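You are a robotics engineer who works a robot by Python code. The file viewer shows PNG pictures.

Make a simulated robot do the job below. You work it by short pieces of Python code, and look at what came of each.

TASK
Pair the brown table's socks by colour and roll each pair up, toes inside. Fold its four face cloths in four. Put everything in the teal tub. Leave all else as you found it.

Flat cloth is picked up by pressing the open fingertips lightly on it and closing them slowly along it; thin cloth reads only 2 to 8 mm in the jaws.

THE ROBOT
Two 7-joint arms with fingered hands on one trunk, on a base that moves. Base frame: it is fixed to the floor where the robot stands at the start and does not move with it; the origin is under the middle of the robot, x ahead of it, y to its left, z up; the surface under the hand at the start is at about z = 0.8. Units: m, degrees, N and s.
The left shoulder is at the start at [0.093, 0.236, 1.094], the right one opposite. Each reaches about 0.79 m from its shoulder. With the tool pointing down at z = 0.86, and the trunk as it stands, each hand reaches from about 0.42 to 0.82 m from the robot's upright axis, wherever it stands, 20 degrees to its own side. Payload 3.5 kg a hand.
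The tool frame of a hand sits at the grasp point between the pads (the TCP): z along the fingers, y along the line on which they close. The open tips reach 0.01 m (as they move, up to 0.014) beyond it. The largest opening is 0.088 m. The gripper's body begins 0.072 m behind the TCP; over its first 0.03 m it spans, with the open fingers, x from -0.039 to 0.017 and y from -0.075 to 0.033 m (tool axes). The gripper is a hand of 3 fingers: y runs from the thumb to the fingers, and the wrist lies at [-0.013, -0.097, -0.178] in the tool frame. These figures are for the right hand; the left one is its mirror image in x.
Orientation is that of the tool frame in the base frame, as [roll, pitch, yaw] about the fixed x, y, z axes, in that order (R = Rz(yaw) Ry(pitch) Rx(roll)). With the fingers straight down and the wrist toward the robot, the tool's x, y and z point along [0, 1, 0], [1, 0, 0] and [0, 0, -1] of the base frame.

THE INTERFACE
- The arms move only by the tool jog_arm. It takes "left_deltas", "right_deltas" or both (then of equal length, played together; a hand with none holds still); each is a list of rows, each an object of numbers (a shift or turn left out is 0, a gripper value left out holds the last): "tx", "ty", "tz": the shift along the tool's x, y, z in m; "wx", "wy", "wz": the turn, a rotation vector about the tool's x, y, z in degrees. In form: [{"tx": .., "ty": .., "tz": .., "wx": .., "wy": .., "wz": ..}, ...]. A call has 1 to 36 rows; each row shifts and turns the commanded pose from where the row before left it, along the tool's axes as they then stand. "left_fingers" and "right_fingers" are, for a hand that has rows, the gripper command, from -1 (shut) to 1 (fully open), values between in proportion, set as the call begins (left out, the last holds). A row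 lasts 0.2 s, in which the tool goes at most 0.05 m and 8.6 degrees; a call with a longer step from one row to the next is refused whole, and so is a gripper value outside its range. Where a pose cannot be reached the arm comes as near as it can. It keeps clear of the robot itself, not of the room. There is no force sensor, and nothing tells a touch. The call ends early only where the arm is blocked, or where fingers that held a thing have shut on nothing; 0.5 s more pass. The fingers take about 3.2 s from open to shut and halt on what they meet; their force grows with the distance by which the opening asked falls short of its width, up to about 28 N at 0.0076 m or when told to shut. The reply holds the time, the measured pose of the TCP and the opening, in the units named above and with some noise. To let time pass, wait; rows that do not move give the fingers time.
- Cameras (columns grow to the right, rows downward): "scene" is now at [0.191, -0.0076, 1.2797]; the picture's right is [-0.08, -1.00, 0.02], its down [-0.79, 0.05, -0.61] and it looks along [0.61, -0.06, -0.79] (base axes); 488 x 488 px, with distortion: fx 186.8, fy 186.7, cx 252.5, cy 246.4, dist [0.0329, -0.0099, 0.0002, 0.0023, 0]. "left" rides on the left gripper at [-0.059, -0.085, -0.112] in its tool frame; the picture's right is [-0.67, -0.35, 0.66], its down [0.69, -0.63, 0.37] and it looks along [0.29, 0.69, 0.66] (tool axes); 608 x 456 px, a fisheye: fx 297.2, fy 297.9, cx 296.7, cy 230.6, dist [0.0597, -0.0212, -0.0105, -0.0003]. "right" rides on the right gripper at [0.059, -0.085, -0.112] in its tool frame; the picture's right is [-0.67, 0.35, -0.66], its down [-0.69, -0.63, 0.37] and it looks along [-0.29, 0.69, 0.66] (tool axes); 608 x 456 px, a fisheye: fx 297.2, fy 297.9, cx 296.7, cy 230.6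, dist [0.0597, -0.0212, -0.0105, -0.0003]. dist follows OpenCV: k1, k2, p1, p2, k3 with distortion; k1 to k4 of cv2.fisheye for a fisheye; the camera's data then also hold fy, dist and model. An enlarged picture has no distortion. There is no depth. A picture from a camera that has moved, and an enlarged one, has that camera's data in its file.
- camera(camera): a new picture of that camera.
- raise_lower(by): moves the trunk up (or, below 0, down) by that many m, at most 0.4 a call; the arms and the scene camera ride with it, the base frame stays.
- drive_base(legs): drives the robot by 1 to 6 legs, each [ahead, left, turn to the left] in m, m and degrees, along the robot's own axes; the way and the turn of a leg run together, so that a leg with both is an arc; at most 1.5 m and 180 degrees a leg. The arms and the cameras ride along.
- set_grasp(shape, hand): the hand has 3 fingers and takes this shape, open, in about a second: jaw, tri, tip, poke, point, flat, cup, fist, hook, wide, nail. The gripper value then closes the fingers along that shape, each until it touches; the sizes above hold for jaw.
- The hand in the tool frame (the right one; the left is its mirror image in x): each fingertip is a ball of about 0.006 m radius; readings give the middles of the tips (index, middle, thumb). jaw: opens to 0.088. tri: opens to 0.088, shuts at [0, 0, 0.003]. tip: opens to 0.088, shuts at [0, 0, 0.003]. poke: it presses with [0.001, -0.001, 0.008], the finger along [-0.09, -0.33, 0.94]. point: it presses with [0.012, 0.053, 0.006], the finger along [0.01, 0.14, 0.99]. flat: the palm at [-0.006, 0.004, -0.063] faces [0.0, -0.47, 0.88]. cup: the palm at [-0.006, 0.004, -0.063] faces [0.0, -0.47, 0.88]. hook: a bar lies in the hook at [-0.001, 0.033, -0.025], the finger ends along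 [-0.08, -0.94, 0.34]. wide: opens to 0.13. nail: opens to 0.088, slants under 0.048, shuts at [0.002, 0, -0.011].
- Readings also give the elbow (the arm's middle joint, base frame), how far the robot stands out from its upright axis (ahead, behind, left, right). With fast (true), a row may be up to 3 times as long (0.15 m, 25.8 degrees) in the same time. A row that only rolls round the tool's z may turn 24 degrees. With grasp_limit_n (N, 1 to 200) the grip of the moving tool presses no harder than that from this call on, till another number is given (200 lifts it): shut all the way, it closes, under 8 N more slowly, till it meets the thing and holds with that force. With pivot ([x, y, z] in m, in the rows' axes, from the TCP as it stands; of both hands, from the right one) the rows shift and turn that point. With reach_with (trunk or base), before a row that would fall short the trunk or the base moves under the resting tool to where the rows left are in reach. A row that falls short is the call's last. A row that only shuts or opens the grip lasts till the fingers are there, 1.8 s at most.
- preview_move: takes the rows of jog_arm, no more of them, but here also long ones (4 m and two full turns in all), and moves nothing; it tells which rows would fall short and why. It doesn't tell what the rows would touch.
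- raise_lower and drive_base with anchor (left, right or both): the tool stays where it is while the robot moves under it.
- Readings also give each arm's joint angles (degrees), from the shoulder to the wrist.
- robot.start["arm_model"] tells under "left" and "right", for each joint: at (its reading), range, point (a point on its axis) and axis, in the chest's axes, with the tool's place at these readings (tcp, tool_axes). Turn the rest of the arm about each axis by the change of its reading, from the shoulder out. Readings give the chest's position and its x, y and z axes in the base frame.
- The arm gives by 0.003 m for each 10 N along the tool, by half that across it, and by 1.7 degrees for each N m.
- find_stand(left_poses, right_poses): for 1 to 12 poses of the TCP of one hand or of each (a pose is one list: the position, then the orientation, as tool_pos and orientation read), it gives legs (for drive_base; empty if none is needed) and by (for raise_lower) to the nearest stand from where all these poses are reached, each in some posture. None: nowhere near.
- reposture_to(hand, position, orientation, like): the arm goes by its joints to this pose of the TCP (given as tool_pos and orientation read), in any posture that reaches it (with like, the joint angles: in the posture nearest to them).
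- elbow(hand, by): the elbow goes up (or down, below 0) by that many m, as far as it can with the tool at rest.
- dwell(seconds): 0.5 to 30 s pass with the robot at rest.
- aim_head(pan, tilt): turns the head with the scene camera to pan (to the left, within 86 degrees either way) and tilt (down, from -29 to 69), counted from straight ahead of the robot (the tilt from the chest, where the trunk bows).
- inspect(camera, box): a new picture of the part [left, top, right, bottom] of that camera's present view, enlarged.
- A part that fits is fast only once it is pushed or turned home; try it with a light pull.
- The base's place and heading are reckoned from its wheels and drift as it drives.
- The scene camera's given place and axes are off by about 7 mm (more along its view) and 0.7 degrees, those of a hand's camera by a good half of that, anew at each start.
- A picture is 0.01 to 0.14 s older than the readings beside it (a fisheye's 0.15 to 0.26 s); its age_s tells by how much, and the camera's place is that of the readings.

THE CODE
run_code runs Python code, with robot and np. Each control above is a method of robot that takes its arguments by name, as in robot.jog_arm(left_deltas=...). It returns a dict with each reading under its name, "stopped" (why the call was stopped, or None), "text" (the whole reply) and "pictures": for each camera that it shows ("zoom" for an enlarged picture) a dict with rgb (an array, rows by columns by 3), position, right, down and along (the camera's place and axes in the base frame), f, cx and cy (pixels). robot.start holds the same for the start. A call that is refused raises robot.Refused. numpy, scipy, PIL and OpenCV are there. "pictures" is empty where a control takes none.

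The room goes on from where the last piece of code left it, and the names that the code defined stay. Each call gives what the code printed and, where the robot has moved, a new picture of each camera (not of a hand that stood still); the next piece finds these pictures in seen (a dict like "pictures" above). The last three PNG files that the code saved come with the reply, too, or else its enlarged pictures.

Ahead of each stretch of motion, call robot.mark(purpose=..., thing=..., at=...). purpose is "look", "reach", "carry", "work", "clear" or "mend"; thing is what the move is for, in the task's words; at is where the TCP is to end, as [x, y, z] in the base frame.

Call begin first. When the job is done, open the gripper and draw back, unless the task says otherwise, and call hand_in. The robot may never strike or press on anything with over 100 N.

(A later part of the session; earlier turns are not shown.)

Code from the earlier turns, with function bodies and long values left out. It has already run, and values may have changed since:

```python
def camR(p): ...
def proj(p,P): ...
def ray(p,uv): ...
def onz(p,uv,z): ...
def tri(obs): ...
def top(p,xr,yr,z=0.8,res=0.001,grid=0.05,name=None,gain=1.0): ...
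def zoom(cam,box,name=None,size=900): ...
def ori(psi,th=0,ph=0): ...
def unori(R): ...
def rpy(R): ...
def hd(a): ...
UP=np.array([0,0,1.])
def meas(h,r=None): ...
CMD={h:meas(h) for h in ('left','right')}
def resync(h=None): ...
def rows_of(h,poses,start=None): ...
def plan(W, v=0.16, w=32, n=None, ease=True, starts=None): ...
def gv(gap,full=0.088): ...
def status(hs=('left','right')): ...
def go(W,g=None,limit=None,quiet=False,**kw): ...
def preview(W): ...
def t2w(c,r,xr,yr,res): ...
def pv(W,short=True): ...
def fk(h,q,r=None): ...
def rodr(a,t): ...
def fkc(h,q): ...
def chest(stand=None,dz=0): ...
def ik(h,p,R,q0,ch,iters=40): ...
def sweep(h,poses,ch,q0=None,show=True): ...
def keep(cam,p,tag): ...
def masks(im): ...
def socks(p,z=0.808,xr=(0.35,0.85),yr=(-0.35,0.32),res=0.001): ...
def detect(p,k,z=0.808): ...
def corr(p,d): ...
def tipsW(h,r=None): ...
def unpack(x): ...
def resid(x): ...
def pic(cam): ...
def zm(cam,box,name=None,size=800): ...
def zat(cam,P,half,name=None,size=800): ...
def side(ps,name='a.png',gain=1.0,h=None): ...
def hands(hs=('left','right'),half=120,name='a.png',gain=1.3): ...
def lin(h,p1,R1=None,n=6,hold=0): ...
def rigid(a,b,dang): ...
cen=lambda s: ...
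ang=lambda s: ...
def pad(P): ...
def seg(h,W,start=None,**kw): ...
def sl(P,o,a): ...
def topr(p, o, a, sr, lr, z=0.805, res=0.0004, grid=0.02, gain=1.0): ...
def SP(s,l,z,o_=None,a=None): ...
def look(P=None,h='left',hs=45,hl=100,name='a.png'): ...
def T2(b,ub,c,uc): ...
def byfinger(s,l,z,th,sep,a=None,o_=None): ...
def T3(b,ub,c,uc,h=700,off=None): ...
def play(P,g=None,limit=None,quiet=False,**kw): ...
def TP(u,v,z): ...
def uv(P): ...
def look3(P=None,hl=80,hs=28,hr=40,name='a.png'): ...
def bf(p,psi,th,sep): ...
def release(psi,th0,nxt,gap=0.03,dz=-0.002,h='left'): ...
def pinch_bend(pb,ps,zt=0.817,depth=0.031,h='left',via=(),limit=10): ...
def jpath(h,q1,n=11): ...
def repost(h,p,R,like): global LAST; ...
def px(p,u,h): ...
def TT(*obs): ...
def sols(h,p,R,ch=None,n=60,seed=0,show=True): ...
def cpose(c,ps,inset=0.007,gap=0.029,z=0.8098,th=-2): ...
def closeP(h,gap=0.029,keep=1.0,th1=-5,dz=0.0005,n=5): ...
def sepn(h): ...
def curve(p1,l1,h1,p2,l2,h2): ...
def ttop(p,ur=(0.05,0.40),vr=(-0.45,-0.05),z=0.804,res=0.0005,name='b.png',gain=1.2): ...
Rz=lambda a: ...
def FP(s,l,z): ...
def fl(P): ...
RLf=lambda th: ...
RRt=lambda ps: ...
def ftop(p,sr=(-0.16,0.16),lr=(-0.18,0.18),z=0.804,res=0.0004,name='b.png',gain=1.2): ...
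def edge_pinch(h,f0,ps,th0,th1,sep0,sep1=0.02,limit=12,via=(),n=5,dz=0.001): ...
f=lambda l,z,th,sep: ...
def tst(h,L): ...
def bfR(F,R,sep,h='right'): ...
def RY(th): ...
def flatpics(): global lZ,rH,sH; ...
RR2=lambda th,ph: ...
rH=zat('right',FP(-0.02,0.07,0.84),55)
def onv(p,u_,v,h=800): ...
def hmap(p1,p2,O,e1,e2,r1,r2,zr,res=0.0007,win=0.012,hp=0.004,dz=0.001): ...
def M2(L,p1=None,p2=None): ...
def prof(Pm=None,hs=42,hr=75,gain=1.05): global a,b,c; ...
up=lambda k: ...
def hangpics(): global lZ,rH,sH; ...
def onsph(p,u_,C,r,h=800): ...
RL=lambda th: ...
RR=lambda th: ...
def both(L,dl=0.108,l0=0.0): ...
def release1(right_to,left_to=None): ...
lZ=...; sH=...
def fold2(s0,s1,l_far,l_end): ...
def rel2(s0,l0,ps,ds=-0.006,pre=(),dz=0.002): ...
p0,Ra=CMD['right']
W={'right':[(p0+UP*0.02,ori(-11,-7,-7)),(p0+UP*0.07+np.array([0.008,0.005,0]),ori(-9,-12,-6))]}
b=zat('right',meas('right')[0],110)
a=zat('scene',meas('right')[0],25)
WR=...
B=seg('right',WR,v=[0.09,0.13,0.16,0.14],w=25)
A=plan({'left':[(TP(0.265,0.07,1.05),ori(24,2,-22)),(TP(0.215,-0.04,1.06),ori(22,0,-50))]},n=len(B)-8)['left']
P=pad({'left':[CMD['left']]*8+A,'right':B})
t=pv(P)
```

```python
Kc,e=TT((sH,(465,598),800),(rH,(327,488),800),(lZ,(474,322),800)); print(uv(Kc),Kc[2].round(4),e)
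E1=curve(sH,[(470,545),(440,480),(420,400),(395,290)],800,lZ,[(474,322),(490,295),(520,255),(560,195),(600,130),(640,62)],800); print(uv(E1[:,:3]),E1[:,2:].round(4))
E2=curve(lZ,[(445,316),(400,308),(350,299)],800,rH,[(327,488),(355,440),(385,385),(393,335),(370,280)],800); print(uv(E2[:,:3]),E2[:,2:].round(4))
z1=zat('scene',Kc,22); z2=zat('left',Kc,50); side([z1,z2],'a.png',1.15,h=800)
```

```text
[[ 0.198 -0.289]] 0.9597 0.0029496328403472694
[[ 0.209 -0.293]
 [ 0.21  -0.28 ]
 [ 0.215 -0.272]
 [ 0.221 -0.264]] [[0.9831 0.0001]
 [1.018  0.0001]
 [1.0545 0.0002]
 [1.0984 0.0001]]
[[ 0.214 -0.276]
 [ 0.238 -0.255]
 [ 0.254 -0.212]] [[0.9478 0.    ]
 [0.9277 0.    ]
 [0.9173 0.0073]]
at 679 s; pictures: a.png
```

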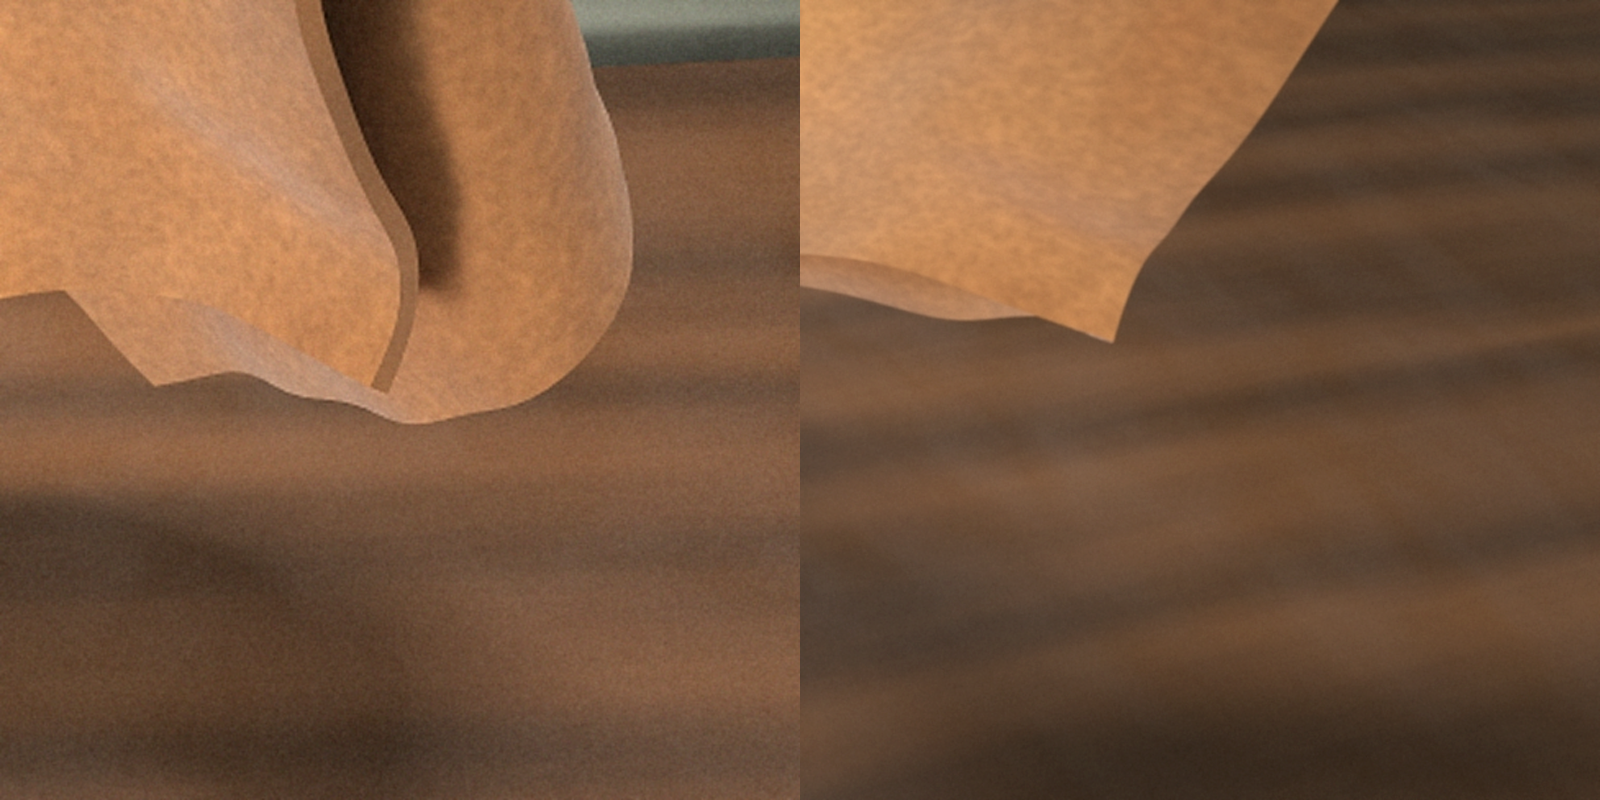

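```python
ch=chest()
def best(h,p,R,seeds):
    out=[]
    for s in seeds:
        q,e,pts=ik(h,p,R,s,ch,iters=80)
        if e<0.002: out.append((q,pts))
    return out
for v_ in (-0.27,-0.36):
  for ps_,th_,ph_ in ((-10,-10,0),(-25,-10,0),(-40,-10,0),(-40,-10,20),(-55,-10,25),(-55,0,15)):
    L=[(TP(0.28,v_,1.175),ori((40+ps_)/2,-10,ph_/2)),(TP(0.30,v_,1.175),ori(ps_,th_,ph_))]
    s=sweep('right',L,ch,show=False); print(v_,ps_,th_,ph_,'%.3f'%s[-1][1],s[-1][0].round(0).astype(int).tolist(),s[-1][2][3].round(2),pv({'right':L})[:70])
for ps_,ph_ in ((40,-70),(50,-65),(60,-60),(70,-55)):
    for pos in (TP(0.25,-0.24,0.975),TP(0.25,-0.32,0.975)):
        o=best('left',pos,ori(ps_,0,ph_),[[20,40,-25,125,20,-55,110],[40,20,-40,110,20,-70,110]])
        print(ps_,ph_,uv(pos),[(q.round(0).astype(int).tolist(),pts[3].round(2).tolist()) for q,pts in o])
```

```text
-0.27 -10 -10 0 0.000 [120, 36, -88, 81, 105, -106, 126] [ 0.48 -0.21  1.34] every row is in reach
-0.27 -25 -10 0 0.000 [127, 29, -100, 72, 118, -110, 138] [ 0.46 -0.16  1.36] every row is in reach
-0.27 -40 -10 0 0.000 [130, 20, -108, 59, 132, -118, 147] [ 0.44 -0.12  1.35] every row is in reach
-0.27 -40 -10 20 0.000 [135, 31, -112, 83, 115, -95, 160] [ 0.44 -0.17  1.39] every row is in reach
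-0.27 -55 -10 25 0.000 [143, 21, -126, 77, 128, -93, 170] [ 0.4  -0.12  1.4 ] every row is in reach
-0.27 -55 0 15 0.000 [135, 24, -116, 65, 138, -105, 161] [ 0.43 -0.14  1.38] every row is in reach
-0.36 -10 -10 0 0.000 [114, 51, -84, 93, 101, -106, 122] [ 0.48 -0.29  1.32] every row is in reach
-0.36 -25 -10 0 0.000 [124, 45, -99, 86, 112, -109, 136] [ 0.47 -0.25  1.36] every row is in reach
-0.36 -40 -10 0 0.000 [130, 36, -110, 76, 125, -112, 146] [ 0.45 -0.2   1.37] every row is in reach
-0.36 -40 -10 20 0.000 [129, 48, -106, 95, 106, -100, 160] [ 0.46 -0.27  1.38] every row is in reach
-0.36 -55 -10 25 0.000 [141, 38, -124, 91, 116, -92, 172] [ 0.42 -0.21  1.41] every row is in reach
-0.36 -55 0 15 0.000 [135, 39, -117, 79, 130, -100, 159] [ 0.44 -0.22  1.39] every row is in reach
40 -70 [[ 0.25 -0.24]] [([24, 6, -24, 110, 14, -58, 108], [0.2, 0.25, 0.89]), ([24, 6, -24, 110, 14, -58, 108], [0.2, 0.25, 0.89])]
40 -70 [[ 0.25 -0.32]] [([30, -1, -32, 101, 1, -59, 119], [0.23, 0.21, 0.91]), ([30, -1, -32, 101, 1, -59, 119], [0.23, 0.21, 0.91])]
50 -65 [[ 0.25 -0.24]] [([24, 0, -27, 111, 2, -71, 118], [0.21, 0.22, 0.89]), ([24, 0, -27, 111, 2, -71, 118], [0.21, 0.22, 0.89])]
50 -65 [[ 0.25 -0.32]] [([31, -6, -34, 100, -7, -73, 129], [0.24, 0.18, 0.91]), ([31, -6, -34, 100, -7, -73, 129], [0.24, 0.18, 0.91])]
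60 -60 [[ 0.25 -0.24]] [([27, -5, -29, 109, -6, -85, 128], [0.22, 0.19, 0.9]), ([27, -5, -29, 109, -6, -85, 128], [0.22, 0.19, 0.9])]
60 -60 [[ 0.25 -0.32]] [([34, -11, -36, 96, -12, -88, 139], [0.25, 0.16, 0.92]), ([34, -11, -36, 96, -12, -88, 139], [0.25, 0.16, 0.92])]
70 -55 [[ 0.25 -0.24]] [([30, -10, -30, 104, -11, -99, 137], [0.24, 0.16, 0.91]), ([30, -10, -30, 104, -11, -99, 137], [0.24, 0.16, 0.91])]
70 -55 [[ 0.25 -0.32]] [([39, -17, -35, 89, -13, -102, 149], [0.27, 0.13, 0.94]), ([39, -17, -35, 89, -13, -102, 149], [0.27, 0.13, 0.94])]
at 680 s; pictures: scene
```

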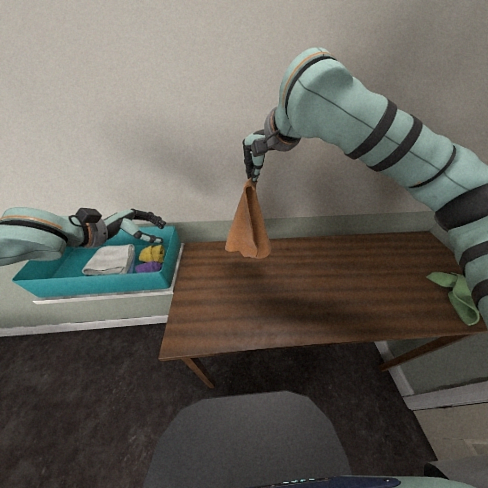

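```python
L=[(TP(0.27,-0.29,1.175),ori(-2,-10,2)),(TP(0.28,-0.305,1.175),ori(-44,-8,5))]
robot.mark(purpose='carry',thing='orange face cloth',at=L[-1][0].tolist())
t=pv({'right':L}); print(t[:100])
if t.startswith('every'): go({'right':L},v=0.1,w=26,limit=12); print(sepn('right'))
```

```text
every row is in reach
right pos [0.668  0.0233 1.1745] ypr [-44.   -8.2   4.8] err mm [ 0.6  0.5 -0.5] deg 0.2 gap 0.0 tips [[0.002, 0.0069, 0.0043], [-0.0091, -0.0006, 0.0013], [-0.003, -0.0051, 0.0025]] elb [0.464, -0.186, 1.356] q [126, 33, -97, 76, 129, -127, 164]
t 683.7 stopped None
wall 10 s
(array([13.1,  7.7]), 0.0)
at 684 s; pictures: scene, right
```

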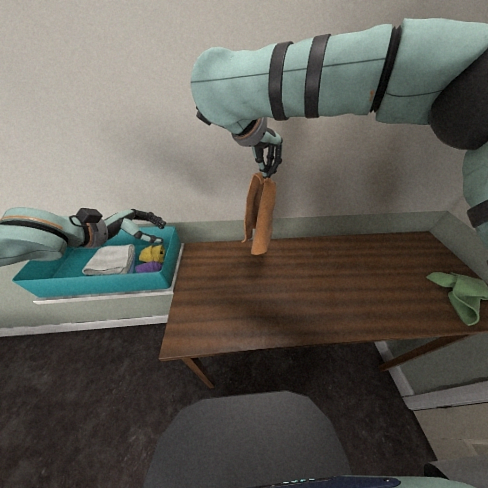

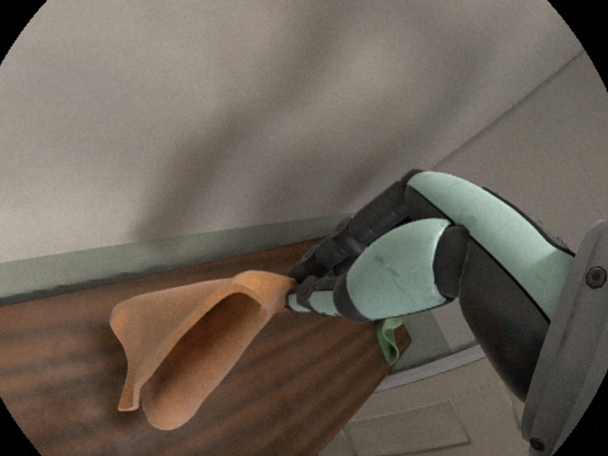

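```python
hangpics(); print(sepn('right'))
```

```text
(array([13.1,  7.7]), 0.0)
at 686 s; pictures: a.png, b.png
```

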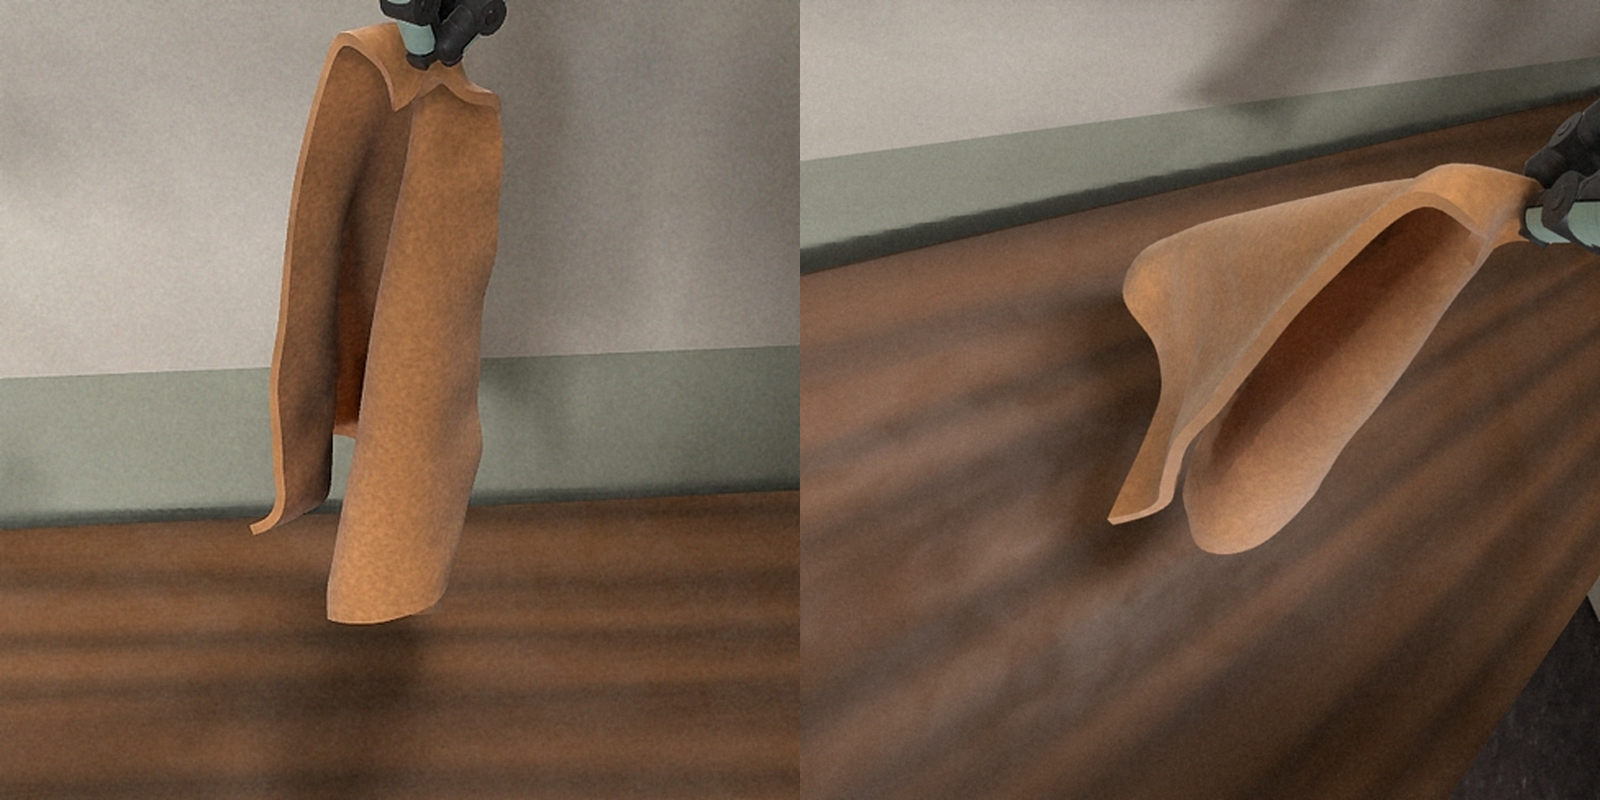

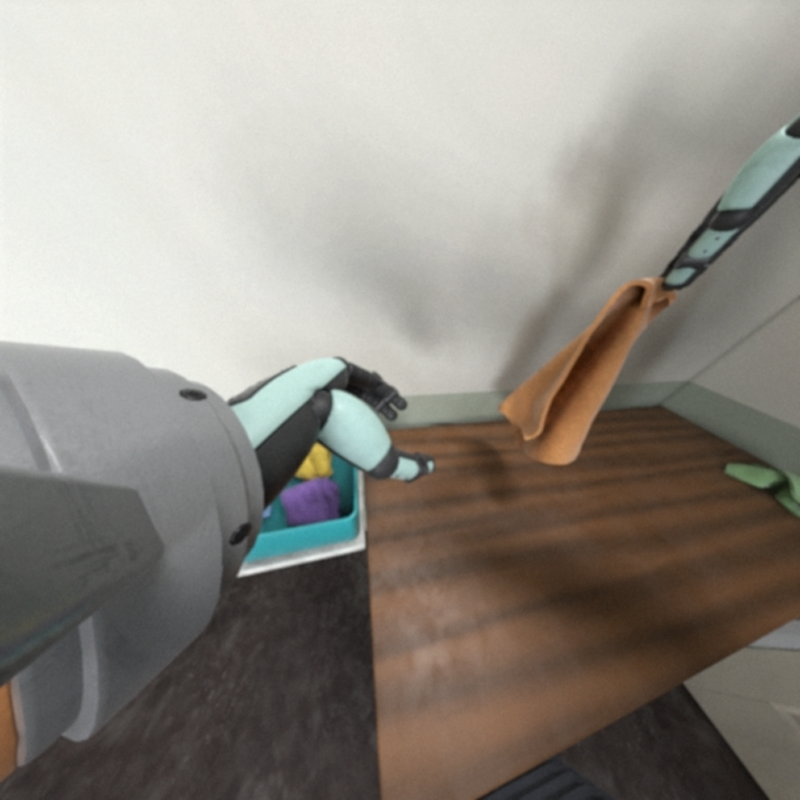

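```python
Kc,e=TT((sH,(253,529),800),(rH,(310,522),800),(lZ,(525,441),800)); print(uv(Kc),Kc[2].round(4),e)
z1=zat('scene',Kc+UP*0.01,18); z2=zat('left',Kc+UP*0.01,38); z3=zat('right',Kc+UP*0.01,40); side([z1,z2],'a.png',1.15,h=800); side([z3],'b.png',1.15,h=800)
```

```text
[[ 0.253 -0.239]] 0.9687 0.0035588170330984447
at 687 s; pictures: a.png, b.png
```

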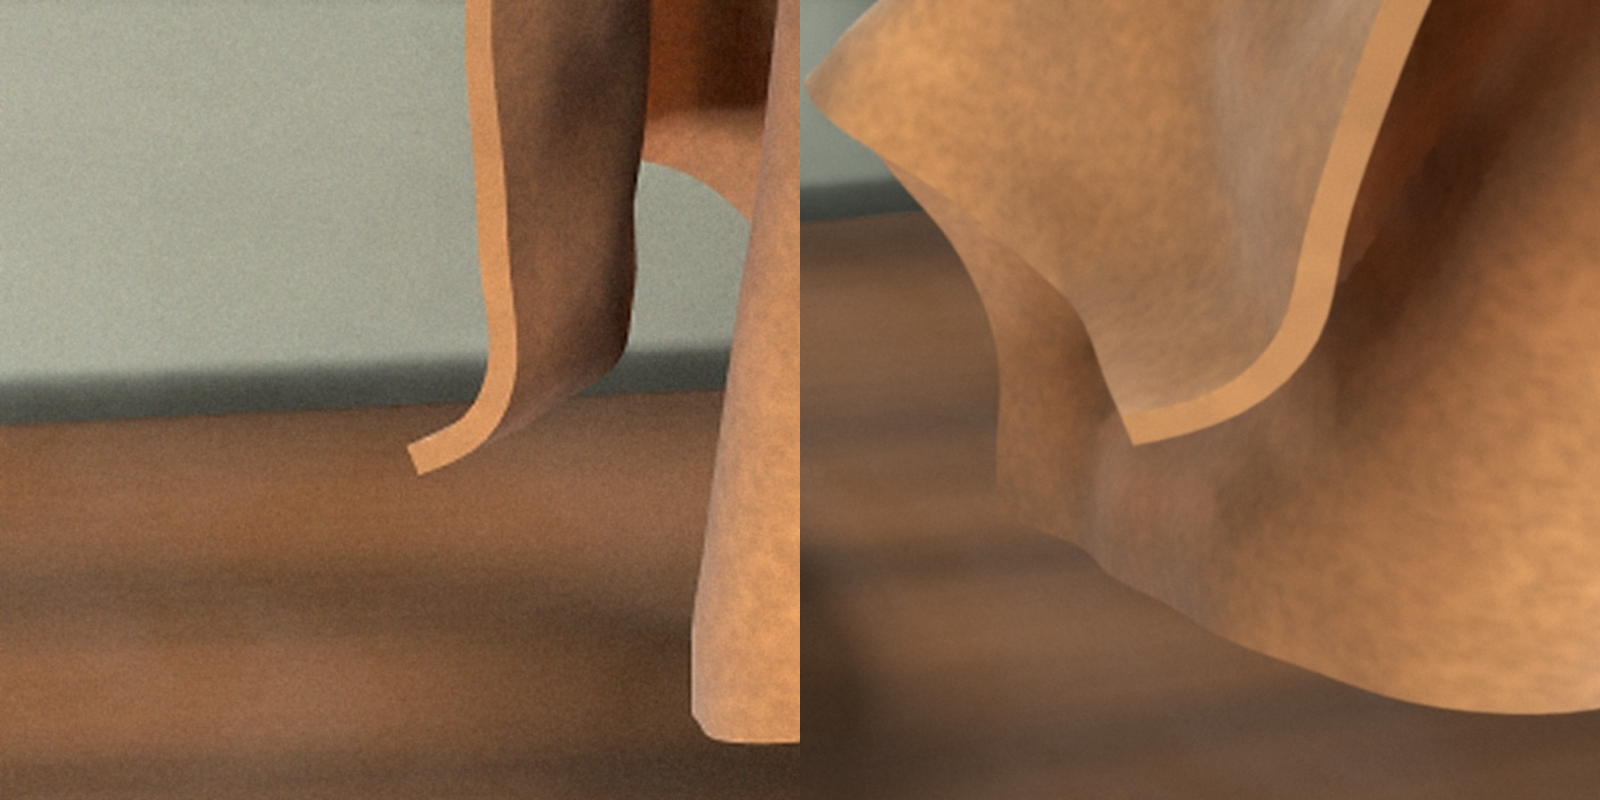

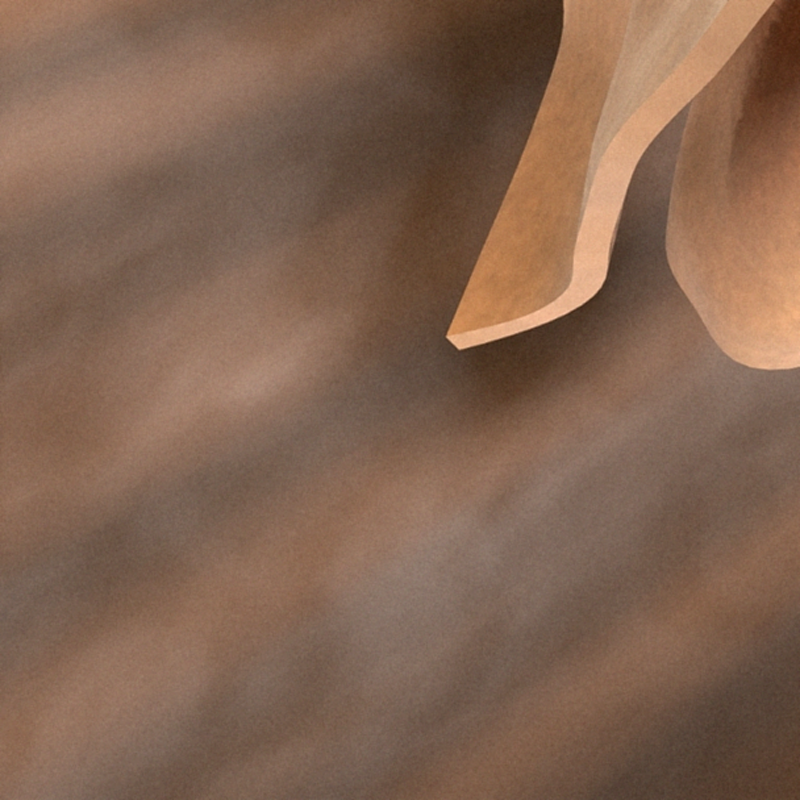

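```python
for nm,o in [('s+l',((z1,(413,460),800),(z2,(327,429),800))),('l+r',((z2,(327,429),800),(z3,(453,343),800))),('s+r',((z1,(413,460),800),(z3,(453,343),800)))]:
    X,e=TT(*o); print(nm,uv(X),X[2].round(4),round(e,4))
E1=curve(z2,[(420,405),(490,350),(520,270),(560,130),(600,20)],800,z1,[(413,460),(470,430),(497,385),(502,320),(492,200),(478,50),(478,0)],800); print(uv(E1[:,:3]),E1[:,2:].round(4))
E2=curve(z2,[(300,365),(275,305),(220,255),(150,200)],800,z3,[(448,337),(490,235),(530,140),(562,50),(565,0)],800); print(uv(E2[:,:3]),E2[:,2:].round(4))
```

```text
s+l [[ 0.253 -0.24 ]] 0.9688 0.0002
l+r [[ 0.252 -0.237]] 0.971 0.0006
s+r [[ 0.252 -0.238]] 0.9684 0.0014
[[ 0.25  -0.248]
 [ 0.25  -0.252]
 [ 0.254 -0.252]
 [ 0.261 -0.251]
 [ 0.265 -0.25 ]] [[0.9765 0.    ]
 [0.9871 0.0001]
 [0.9981 0.    ]
 [1.0168 0.0001]
 [1.0314 0.    ]]
[[ 0.264 -0.244]
 [ 0.28  -0.259]
 [ 0.294 -0.264]
 [ 0.298 -0.259]] [[0.9685 0.    ]
 [0.9603 0.    ]
 [0.9548 0.0015]
 [0.9599 0.0075]]
at 687 s; pictures: none, as the robot has not moved
```

```python
G=TP(0.2655,-0.2535,0.982); R_=ori(56,0,-64); S0=G-0.08*R_[:,2]
q1,e,pts=ik('left',S0,R_,[26,8,-24,118,5,-78,125],chest()); print(q1.round(0),e,pts[3].round(2)); jpath('left',q1,6)
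sweep('left',[(G,R_)],chest(),q0=q1)
W={'left':[(TP(0.205,-0.12,1.04),ori(40,0,-58)),(S0,R_),(G,R_)]}; print(pv(W)[:300])
```

```text
[ 22.  -1. -26. 124.   4. -88. 121.] 5.308029545443891e-15 [0.2  0.21 0.89]
0.0 [0.54  0.267 1.063] [ 22.  -0. -50.] elb [0.16 0.51 1.24]
0.2 [0.547 0.173 1.013] [ 12.  -4. -45.] elb [0.22 0.49 1.16]
0.4 [0.552 0.093 1.001] [  9. -10. -48.] elb [0.26 0.45 1.07]
0.6 [0.562 0.047 1.018] [ 17. -15. -55.] elb [0.26 0.39 0.99]
0.8 [0.579 0.054 1.035] [ 35. -11. -63.] elb [0.24 0.3  0.92]
1.0 [0.582 0.11  1.017] [ 56.  -0. -64.] elb [0.2  0.21 0.89]
l [0.642 0.07  0.982] [ 56.   0. -64.] err 0.000 [29, -4, -28, 106, -5, -77, 126] elb [0.23 0.2  0.91] wr [0.45 0.08 1.05]
every row is in reach
at 687 s; pictures: scene
```

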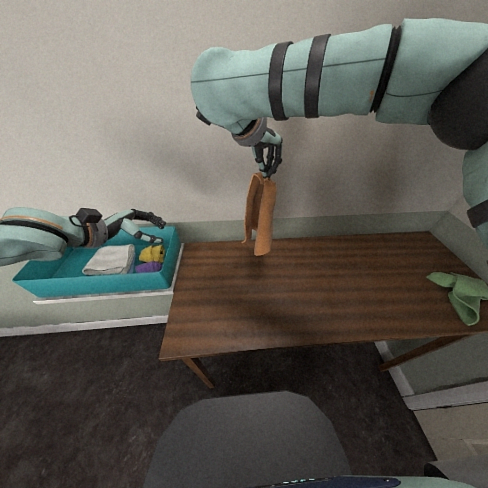

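```python
W={'left':[(TP(0.20,-0.115,1.045),ori(39,0,-57)),(S0,R_),(G-0.035*R_[:,2],R_)]}
P=plan(W,v=[0.12,0.1,0.07],w=24); t=pv({'left':P['left']+[(G,R_)]}); print(t[:300])
if t.startswith('every'):
    robot.mark(purpose='reach',thing='orange face cloth',at=G.tolist())
    play(P,g={'left':gv(0.034)})
    a=zat('scene',G,25); b=zat('left',G,110); side([a,b],'a.png',1.15,h=800)
```

```text
every row is in reach
left pos [0.6155 0.0877 0.9985] ypr [ 56.1   0.1 -64.2] err mm [-0.1  0.4  1.2] deg 0.2 gap 0.0332 tips [[-0.0048, 0.0228, 0.0031], [0.0087, 0.0225, 0.0028], [-0.0003, -0.0242, 0.0031]] elb [0.275, 0.318, 0.952] q [42, 21, -46, 117, 14, -96, 159]
t 689.6 stopped None
wall 8 s
at 690 s; pictures: scene, left, a.png
```

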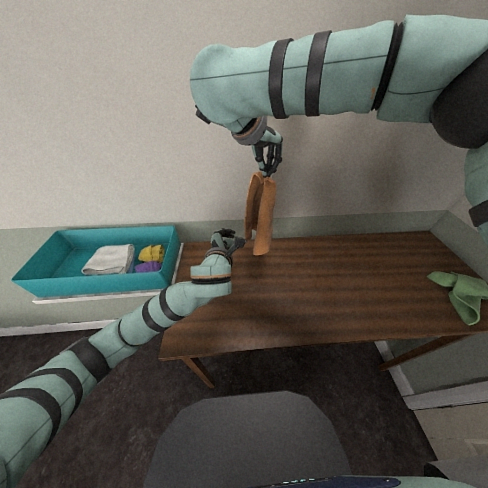

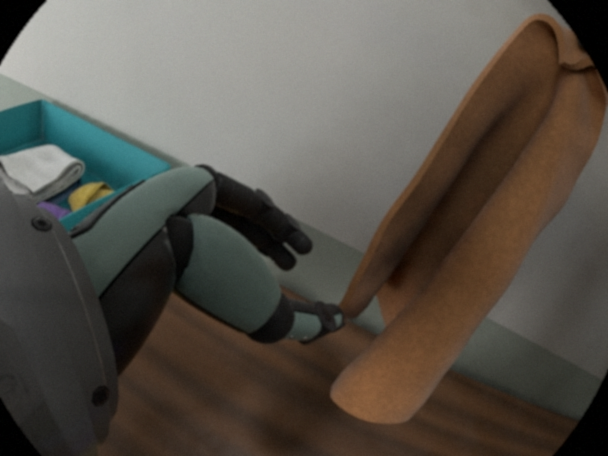

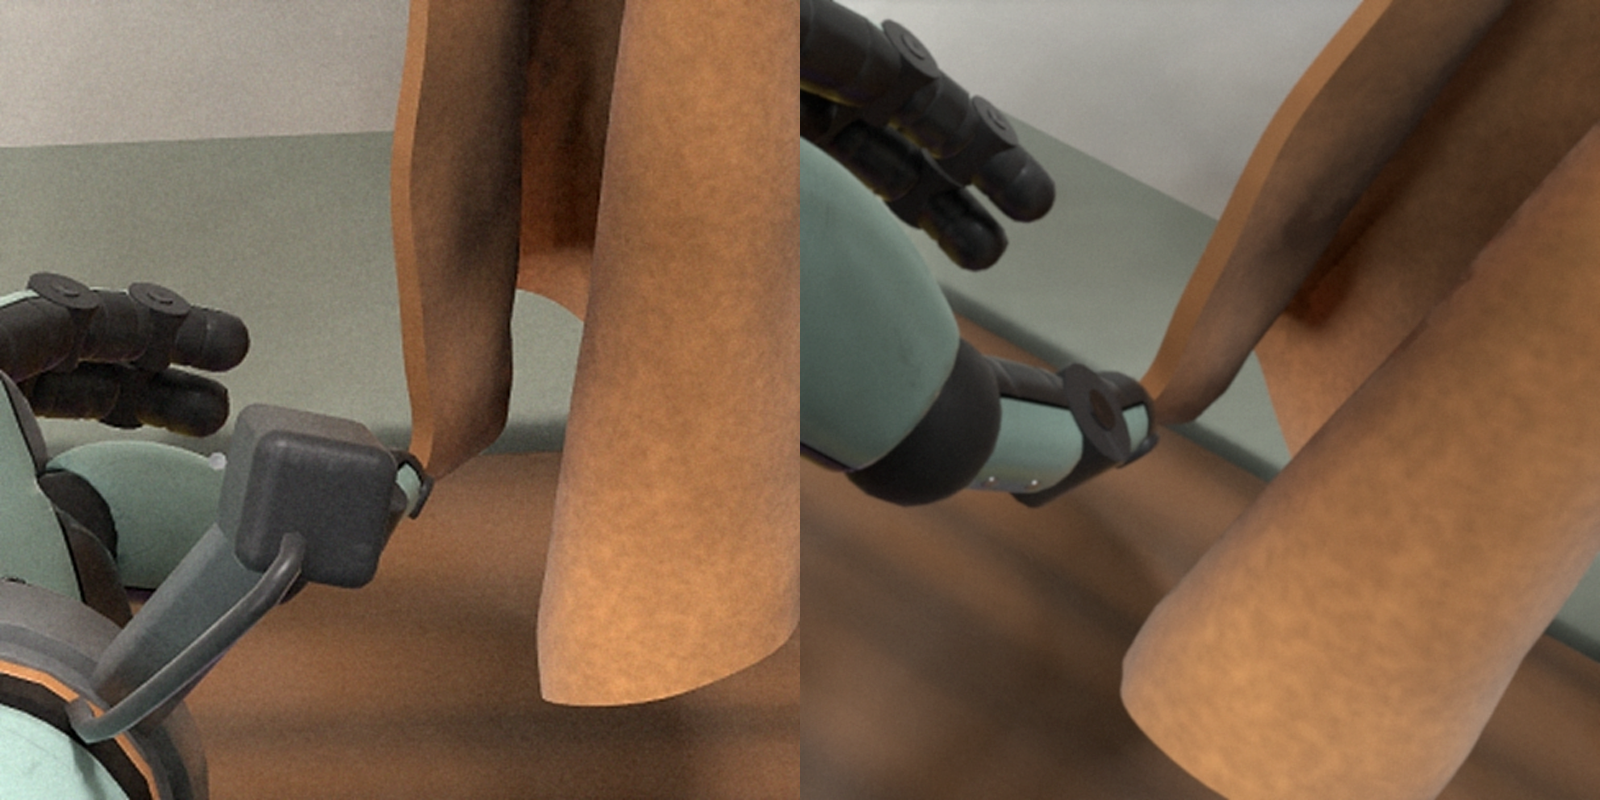

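```python
W={'left':[(G-0.015*R_[:,2]-0.003*R_[:,1],R_),(G+0.002*R_[:,2],R_)]}
go(W,v=0.05); T=tipsW('left'); print(uv(T),T[:,2].round(4))
a=zat('scene',G,22); b=zat('left',G,90); c=zat('right',G,40); side([a,b],'a.png',1.15,h=800); side([c],'b.png',1.1,h=700)
```

```text
left pos [0.6436 0.0692 0.9817] ypr [ 56.1   0.  -64.2] err mm [0.4 0.5 0.6] deg 0.2 gap 0.0332 tips [[-0.0048, 0.0228, 0.0031], [0.0087, 0.0225, 0.0028], [-0.0003, -0.0242, 0.0031]] elb [0.274, 0.279, 0.938] q [40, 13, -42, 107, 6, -88, 151]
t 691.5 stopped None
wall 4 s
[[ 0.287 -0.242]
 [ 0.283 -0.238]
 [ 0.252 -0.273]] [0.9847 0.9726 0.9806]
at 692 s; pictures: scene, left, a.png, b.png
```

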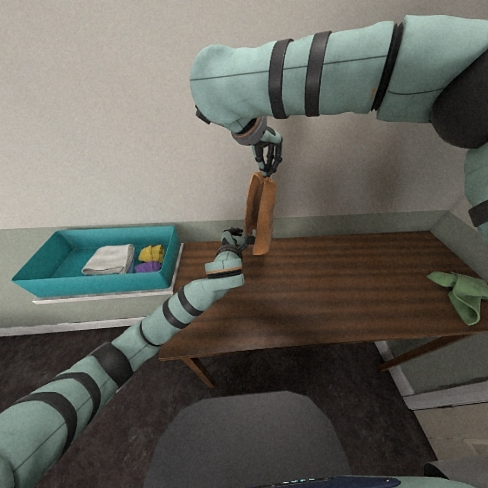

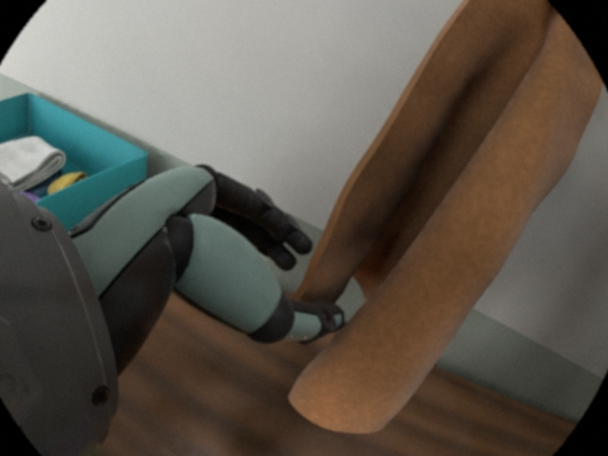

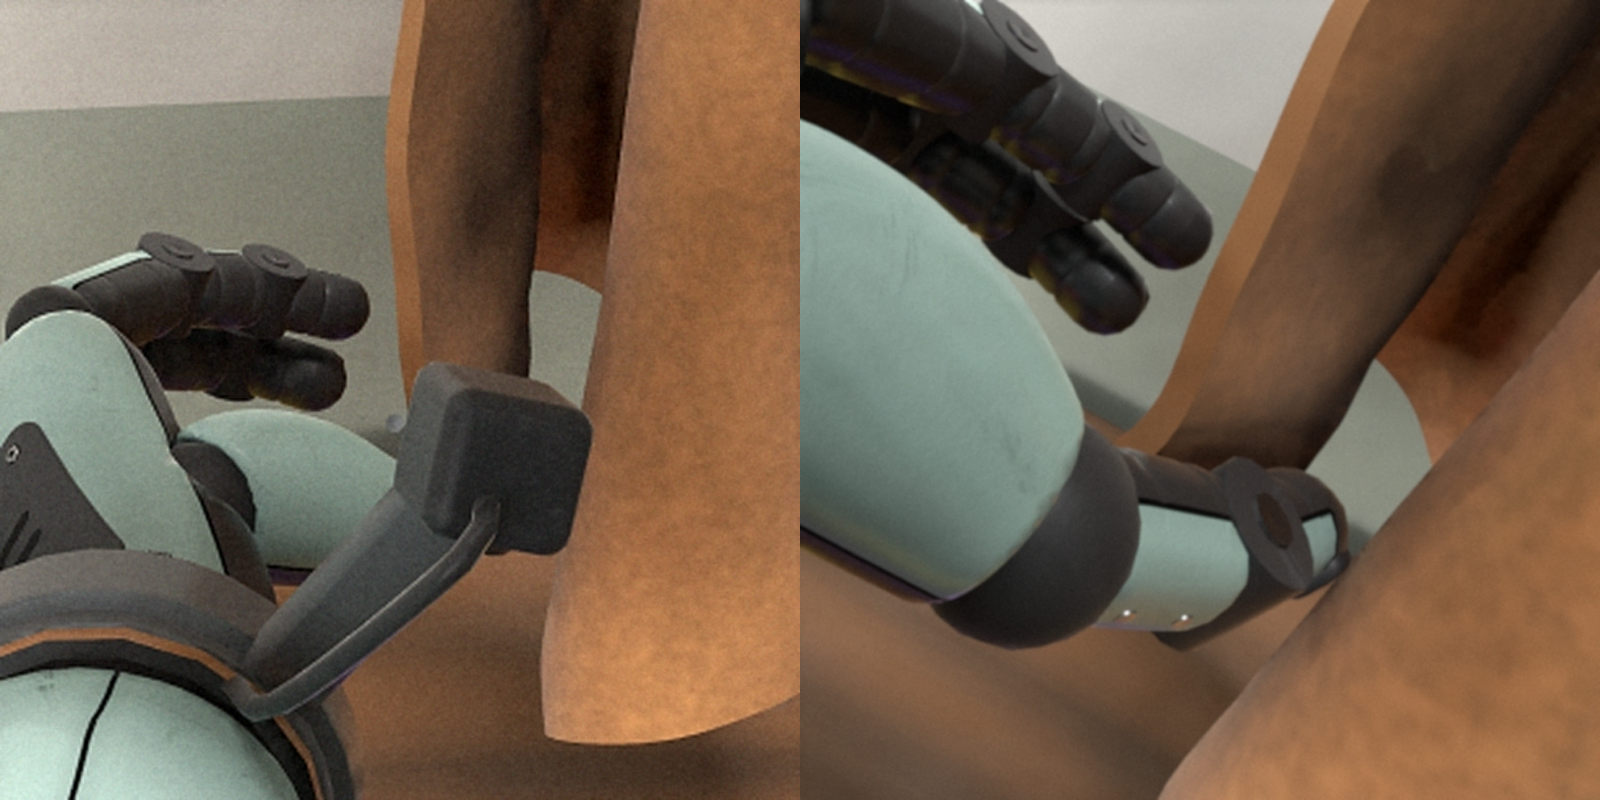

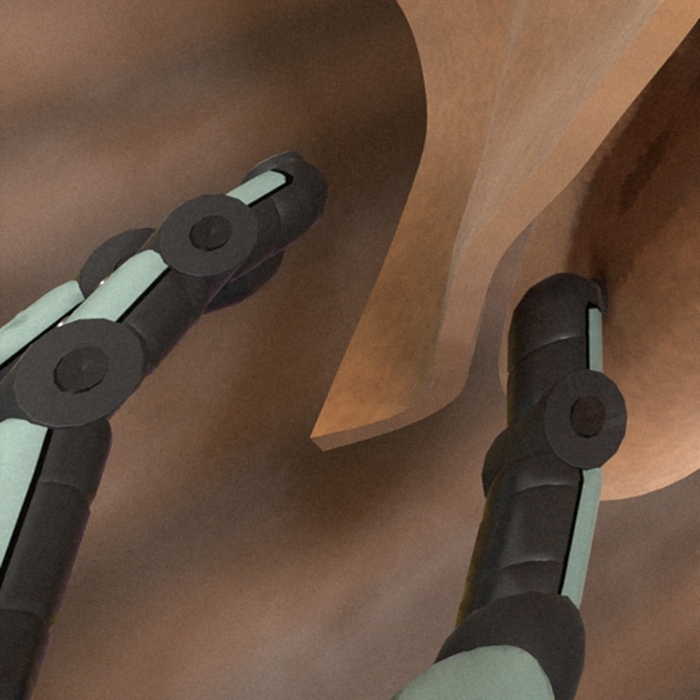

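```python
play({'left':lin('left',CMD['left'][0],n=1,hold=4)},g={'left':-1},limit=12); print(sepn('left'))
c=zat('right',G,40); b=zat('left',G,90); side([c,b],'a.png',1.15,h=700)
g1=zat('scene',meas('right')[0]-UP*0.01,20); g2=zat('right',meas('right')[0]-UP*0.01,80); side([g1,g2],'b.png',1.15,h=800)
```

```text
left pos [0.6436 0.0694 0.9818] ypr [ 56.1   0.  -64.2] err mm [0.4 0.7 0.7] deg 0.2 gap 0.0 tips [[-0.0011, 0.0053, 0.0034], [0.0112, 0.0033, 0.0044], [0.0032, -0.0074, 0.0035]] elb [0.274, 0.279, 0.938] q [40, 13, -42, 107, 6, -88, 151]
t 694.6 stopped None
wall 8 s
(array([13.4, 13.4]), 0.0)
at 696 s; pictures: scene, left, a.png, b.png
```

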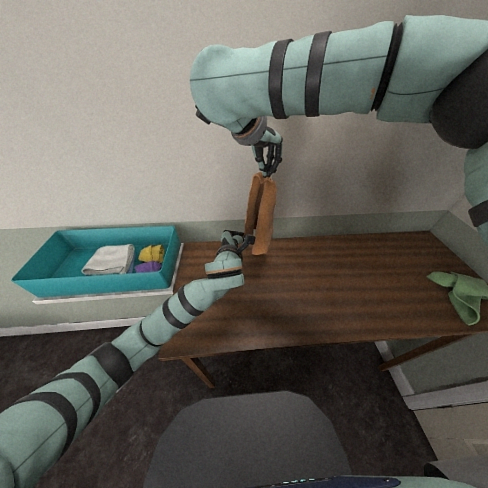

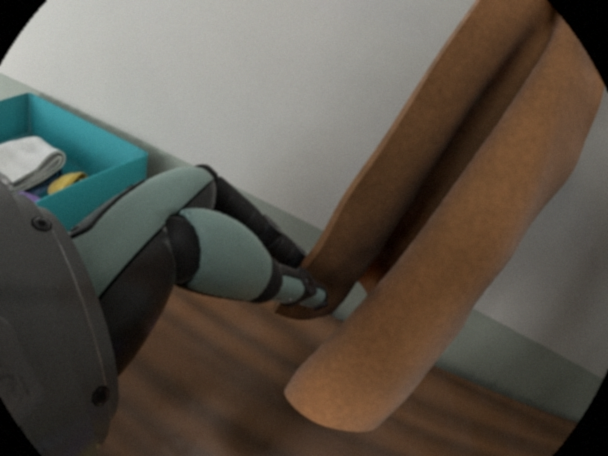

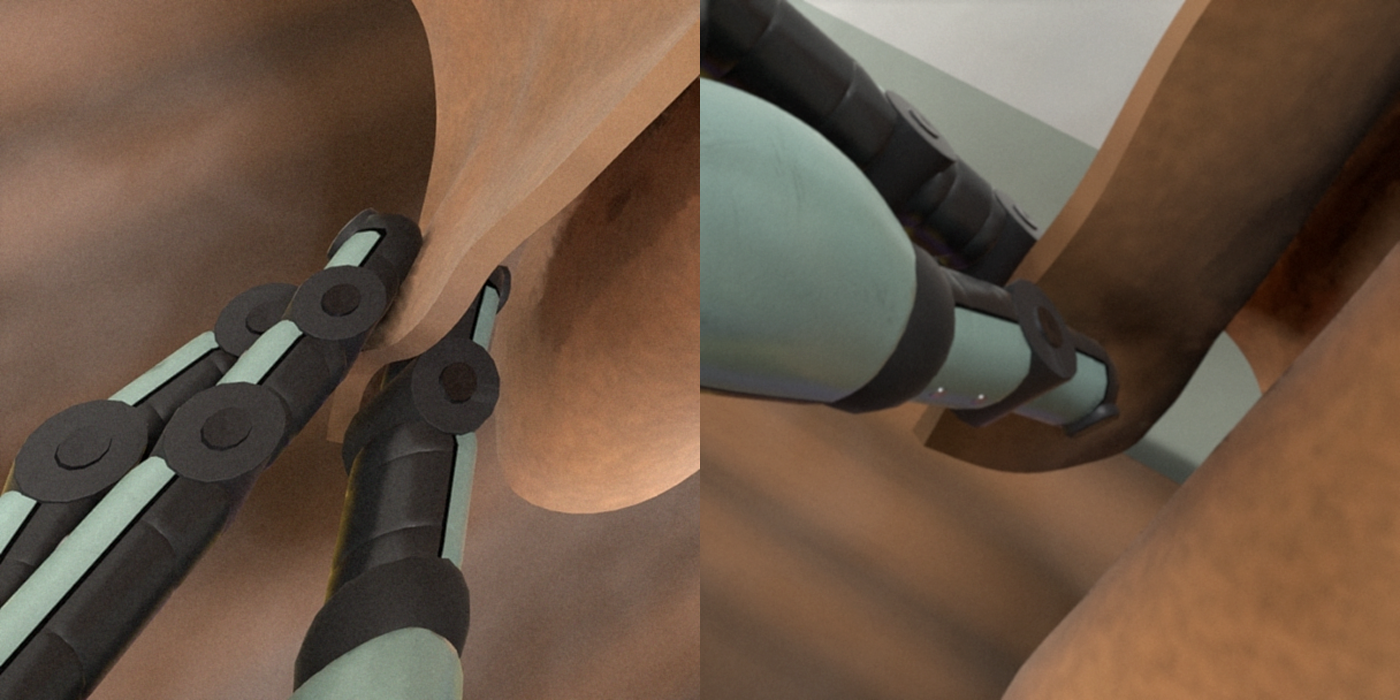

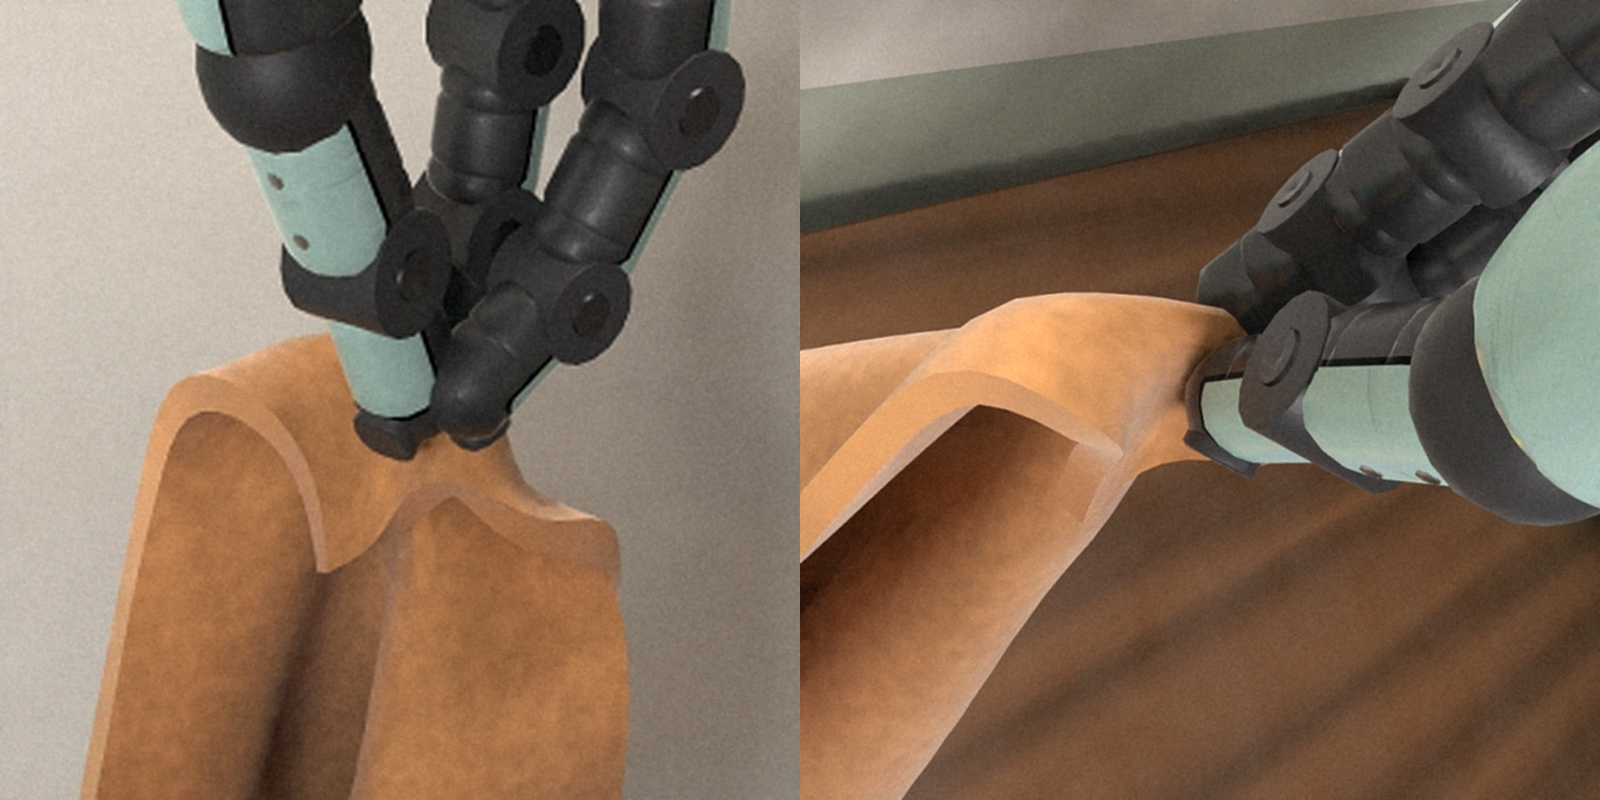

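```python
RL=lambda th:RY(th)@ori(18,0,-8)
RR=lambda th:RY(th)@ori(70,0,0)
pl,Rl=CMD['left']; pr,Rr=CMD['right']; el,er=FP(-0.05,-0.104,1.07),FP(-0.05,0.104,1.07)
W={'left':[(pl+(el-pl)*0.4+UP*0.01,ori(44,0,-46)),(el,RL(0))],'right':[((pr+er)/2+UP*0.025,ori(13,-5,3)),(er,RR(0))]}
P=plan(W,v=0.1,w=27); print(len(P['left']),pv(P)[:300])
print([round(float(np.linalg.norm(x[0]-y[0])),3) for x,y in zip(P['left'],P['right'])][::2])
s=sweep('left',P['left'][::5]+P['left'][-1:],chest()); s2=sweep('right',P['right'][::5]+P['right'][-1:],chest())
W2=both([(-0.082,1.05,0),(0.118,0.905,5),(0.0,0.852,-14),(-0.055,0.824,-15)],dl=0.104); sweep('right',W2['right'],chest(),q0=s2[-1][0]); sweep('left',W2['left'],chest(),q0=s[-1][0]);
```

```text
23 every row is in reach
[0.199, 0.192, 0.185, 0.178, 0.173, 0.17, 0.168, 0.169, 0.174, 0.182, 0.195, 0.208]
l [0.641 0.069 0.983] [ 55.  -0. -63.] err 0.000 [29, -3, -28, 107, -3, -78, 126] elb [0.23 0.2  0.91] wr [0.45 0.08 1.05]
l [0.613 0.076 1.004] [ 50.  -0. -55.] err 0.000 [32, -1, -27, 115, 13, -95, 120] elb [0.24 0.21 0.91] wr [0.43 0.1  1.1 ]
l [0.578 0.084 1.025] [ 45.  -0. -47.] err 0.000 [34, -1, -24, 123, 28, -115, 118] elb [0.26 0.21 0.92] wr [0.41 0.11 1.14]
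l [0.537 0.093 1.045] [ 33.  -2. -30.] err 0.000 [38, -9, -17, 128, 46, -146, 111] elb [0.27 0.17 0.93] wr [0.4  0.12 1.19]
l [0.488 0.104 1.064] [ 21.  -1. -13.] err 0.102 [43, -23, -4, 132, 29, -164, 75] elb [0.28 0.11 0.96] wr [0.38 0.15 1.23]
l [0.472 0.108 1.07 ] [18.  0. -8.] err 0.152 [47, -23, -1, 134, 16, -164, 61] elb [0.3  0.11 0.97] wr [0.37 0.16 1.25]
r [0.665 0.021 1.175] [-41.  -8.   5.] err 0.000 [136, 31, -113, 78, 131, -108, 152] elb [ 0.43 -0.17  1.39] wr [0.56 0.08 1.34]
r [ 0.646 -0.     1.166] [-15.  -7.   4.] err 0.000 [127, 49, -97, 99, 110, -101, 136] elb [ 0.46 -0.27  1.37] wr [0.53 0.01 1.33]
r [ 0.627 -0.021  1.149] [11. -5.  3.] err 0.000 [113, 62, -82, 112, 99, -89, 108] elb [ 0.47 -0.35  1.32] wr [ 0.52 -0.06  1.32]
r [ 0.607 -0.041  1.123] [36. -3.  1.] err 0.000 [100, 70, -73, 117, 99, -74, 73] elb [ 0.46 -0.4   1.28] wr [ 0.53 -0.12  1.3 ]
r [ 0.588 -0.062  1.084] [62. -1.  0.] err 0.000 [87, 74, -65, 116, 110, -65, 33] elb [ 0.45 -0.42  1.24] wr [ 0.55 -0.16  1.26]
r [ 0.582 -0.068  1.07 ] [70.  0.  0.] err 0.000 [81, 73, -61, 115, 115, -67, 22] elb [ 0.45 -0.43  1.22] wr [ 0.56 -0.16  1.25]
r [ 0.555 -0.085  1.05 ] [70.  0.  0.] err 0.000 [76, 78, -59, 123, 111, -64, 24] elb [ 0.43 -0.45  1.22] wr [ 0.53 -0.18  1.23]
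r [0.725 0.021 0.905] [70.  4.  3.] err 0.000 [72, 31, -52, 56, 104, -73, -7] elb [ 0.5  -0.25  1.1 ] wr [ 0.72 -0.07  1.09]
r [ 0.625 -0.042  0.852] [ 71. -11.  -9.] err 0.000 [44, 52, -50, 103, 69, -45, 5] elb [ 0.42 -0.41  1.03] wr [ 0.57 -0.16  1.01]
r [ 0.578 -0.071  0.824] [ 71. -12.  -9.] err 0.000 [33, 56, -49, 111, 60, -41, 7] elb [ 0.38 -0.44  1.02] wr [ 0.52 -0.19  0.98]
l [0.445 0.091 1.05 ] [18.  0. -8.] err 0.132 [33, -23, -15, 137, 17, -164, 64] elb [0.25 0.1  0.94] wr [0.35 0.13 1.2 ]
l [0.615 0.197 0.905] [18.  5. -9.] err 0.000 [41, 11, -14, 97, 49, -114, 74] elb [0.28 0.28 0.95] wr [0.52 0.21 1.09]
l [0.515 0.135 0.852] [ 18. -14.  -5.] err 0.000 [18, 13, -38, 119, 13, -100, 80] elb [0.17 0.28 0.89] wr [0.38 0.12 1.  ]
l [0.468 0.105 0.824] [ 18. -15.  -4.] err 0.000 [10, 12, -45, 122, 1, -97, 83] elb [0.12 0.26 0.88] wr [0.33 0.09 0.97]
at 696 s; pictures: scene
```

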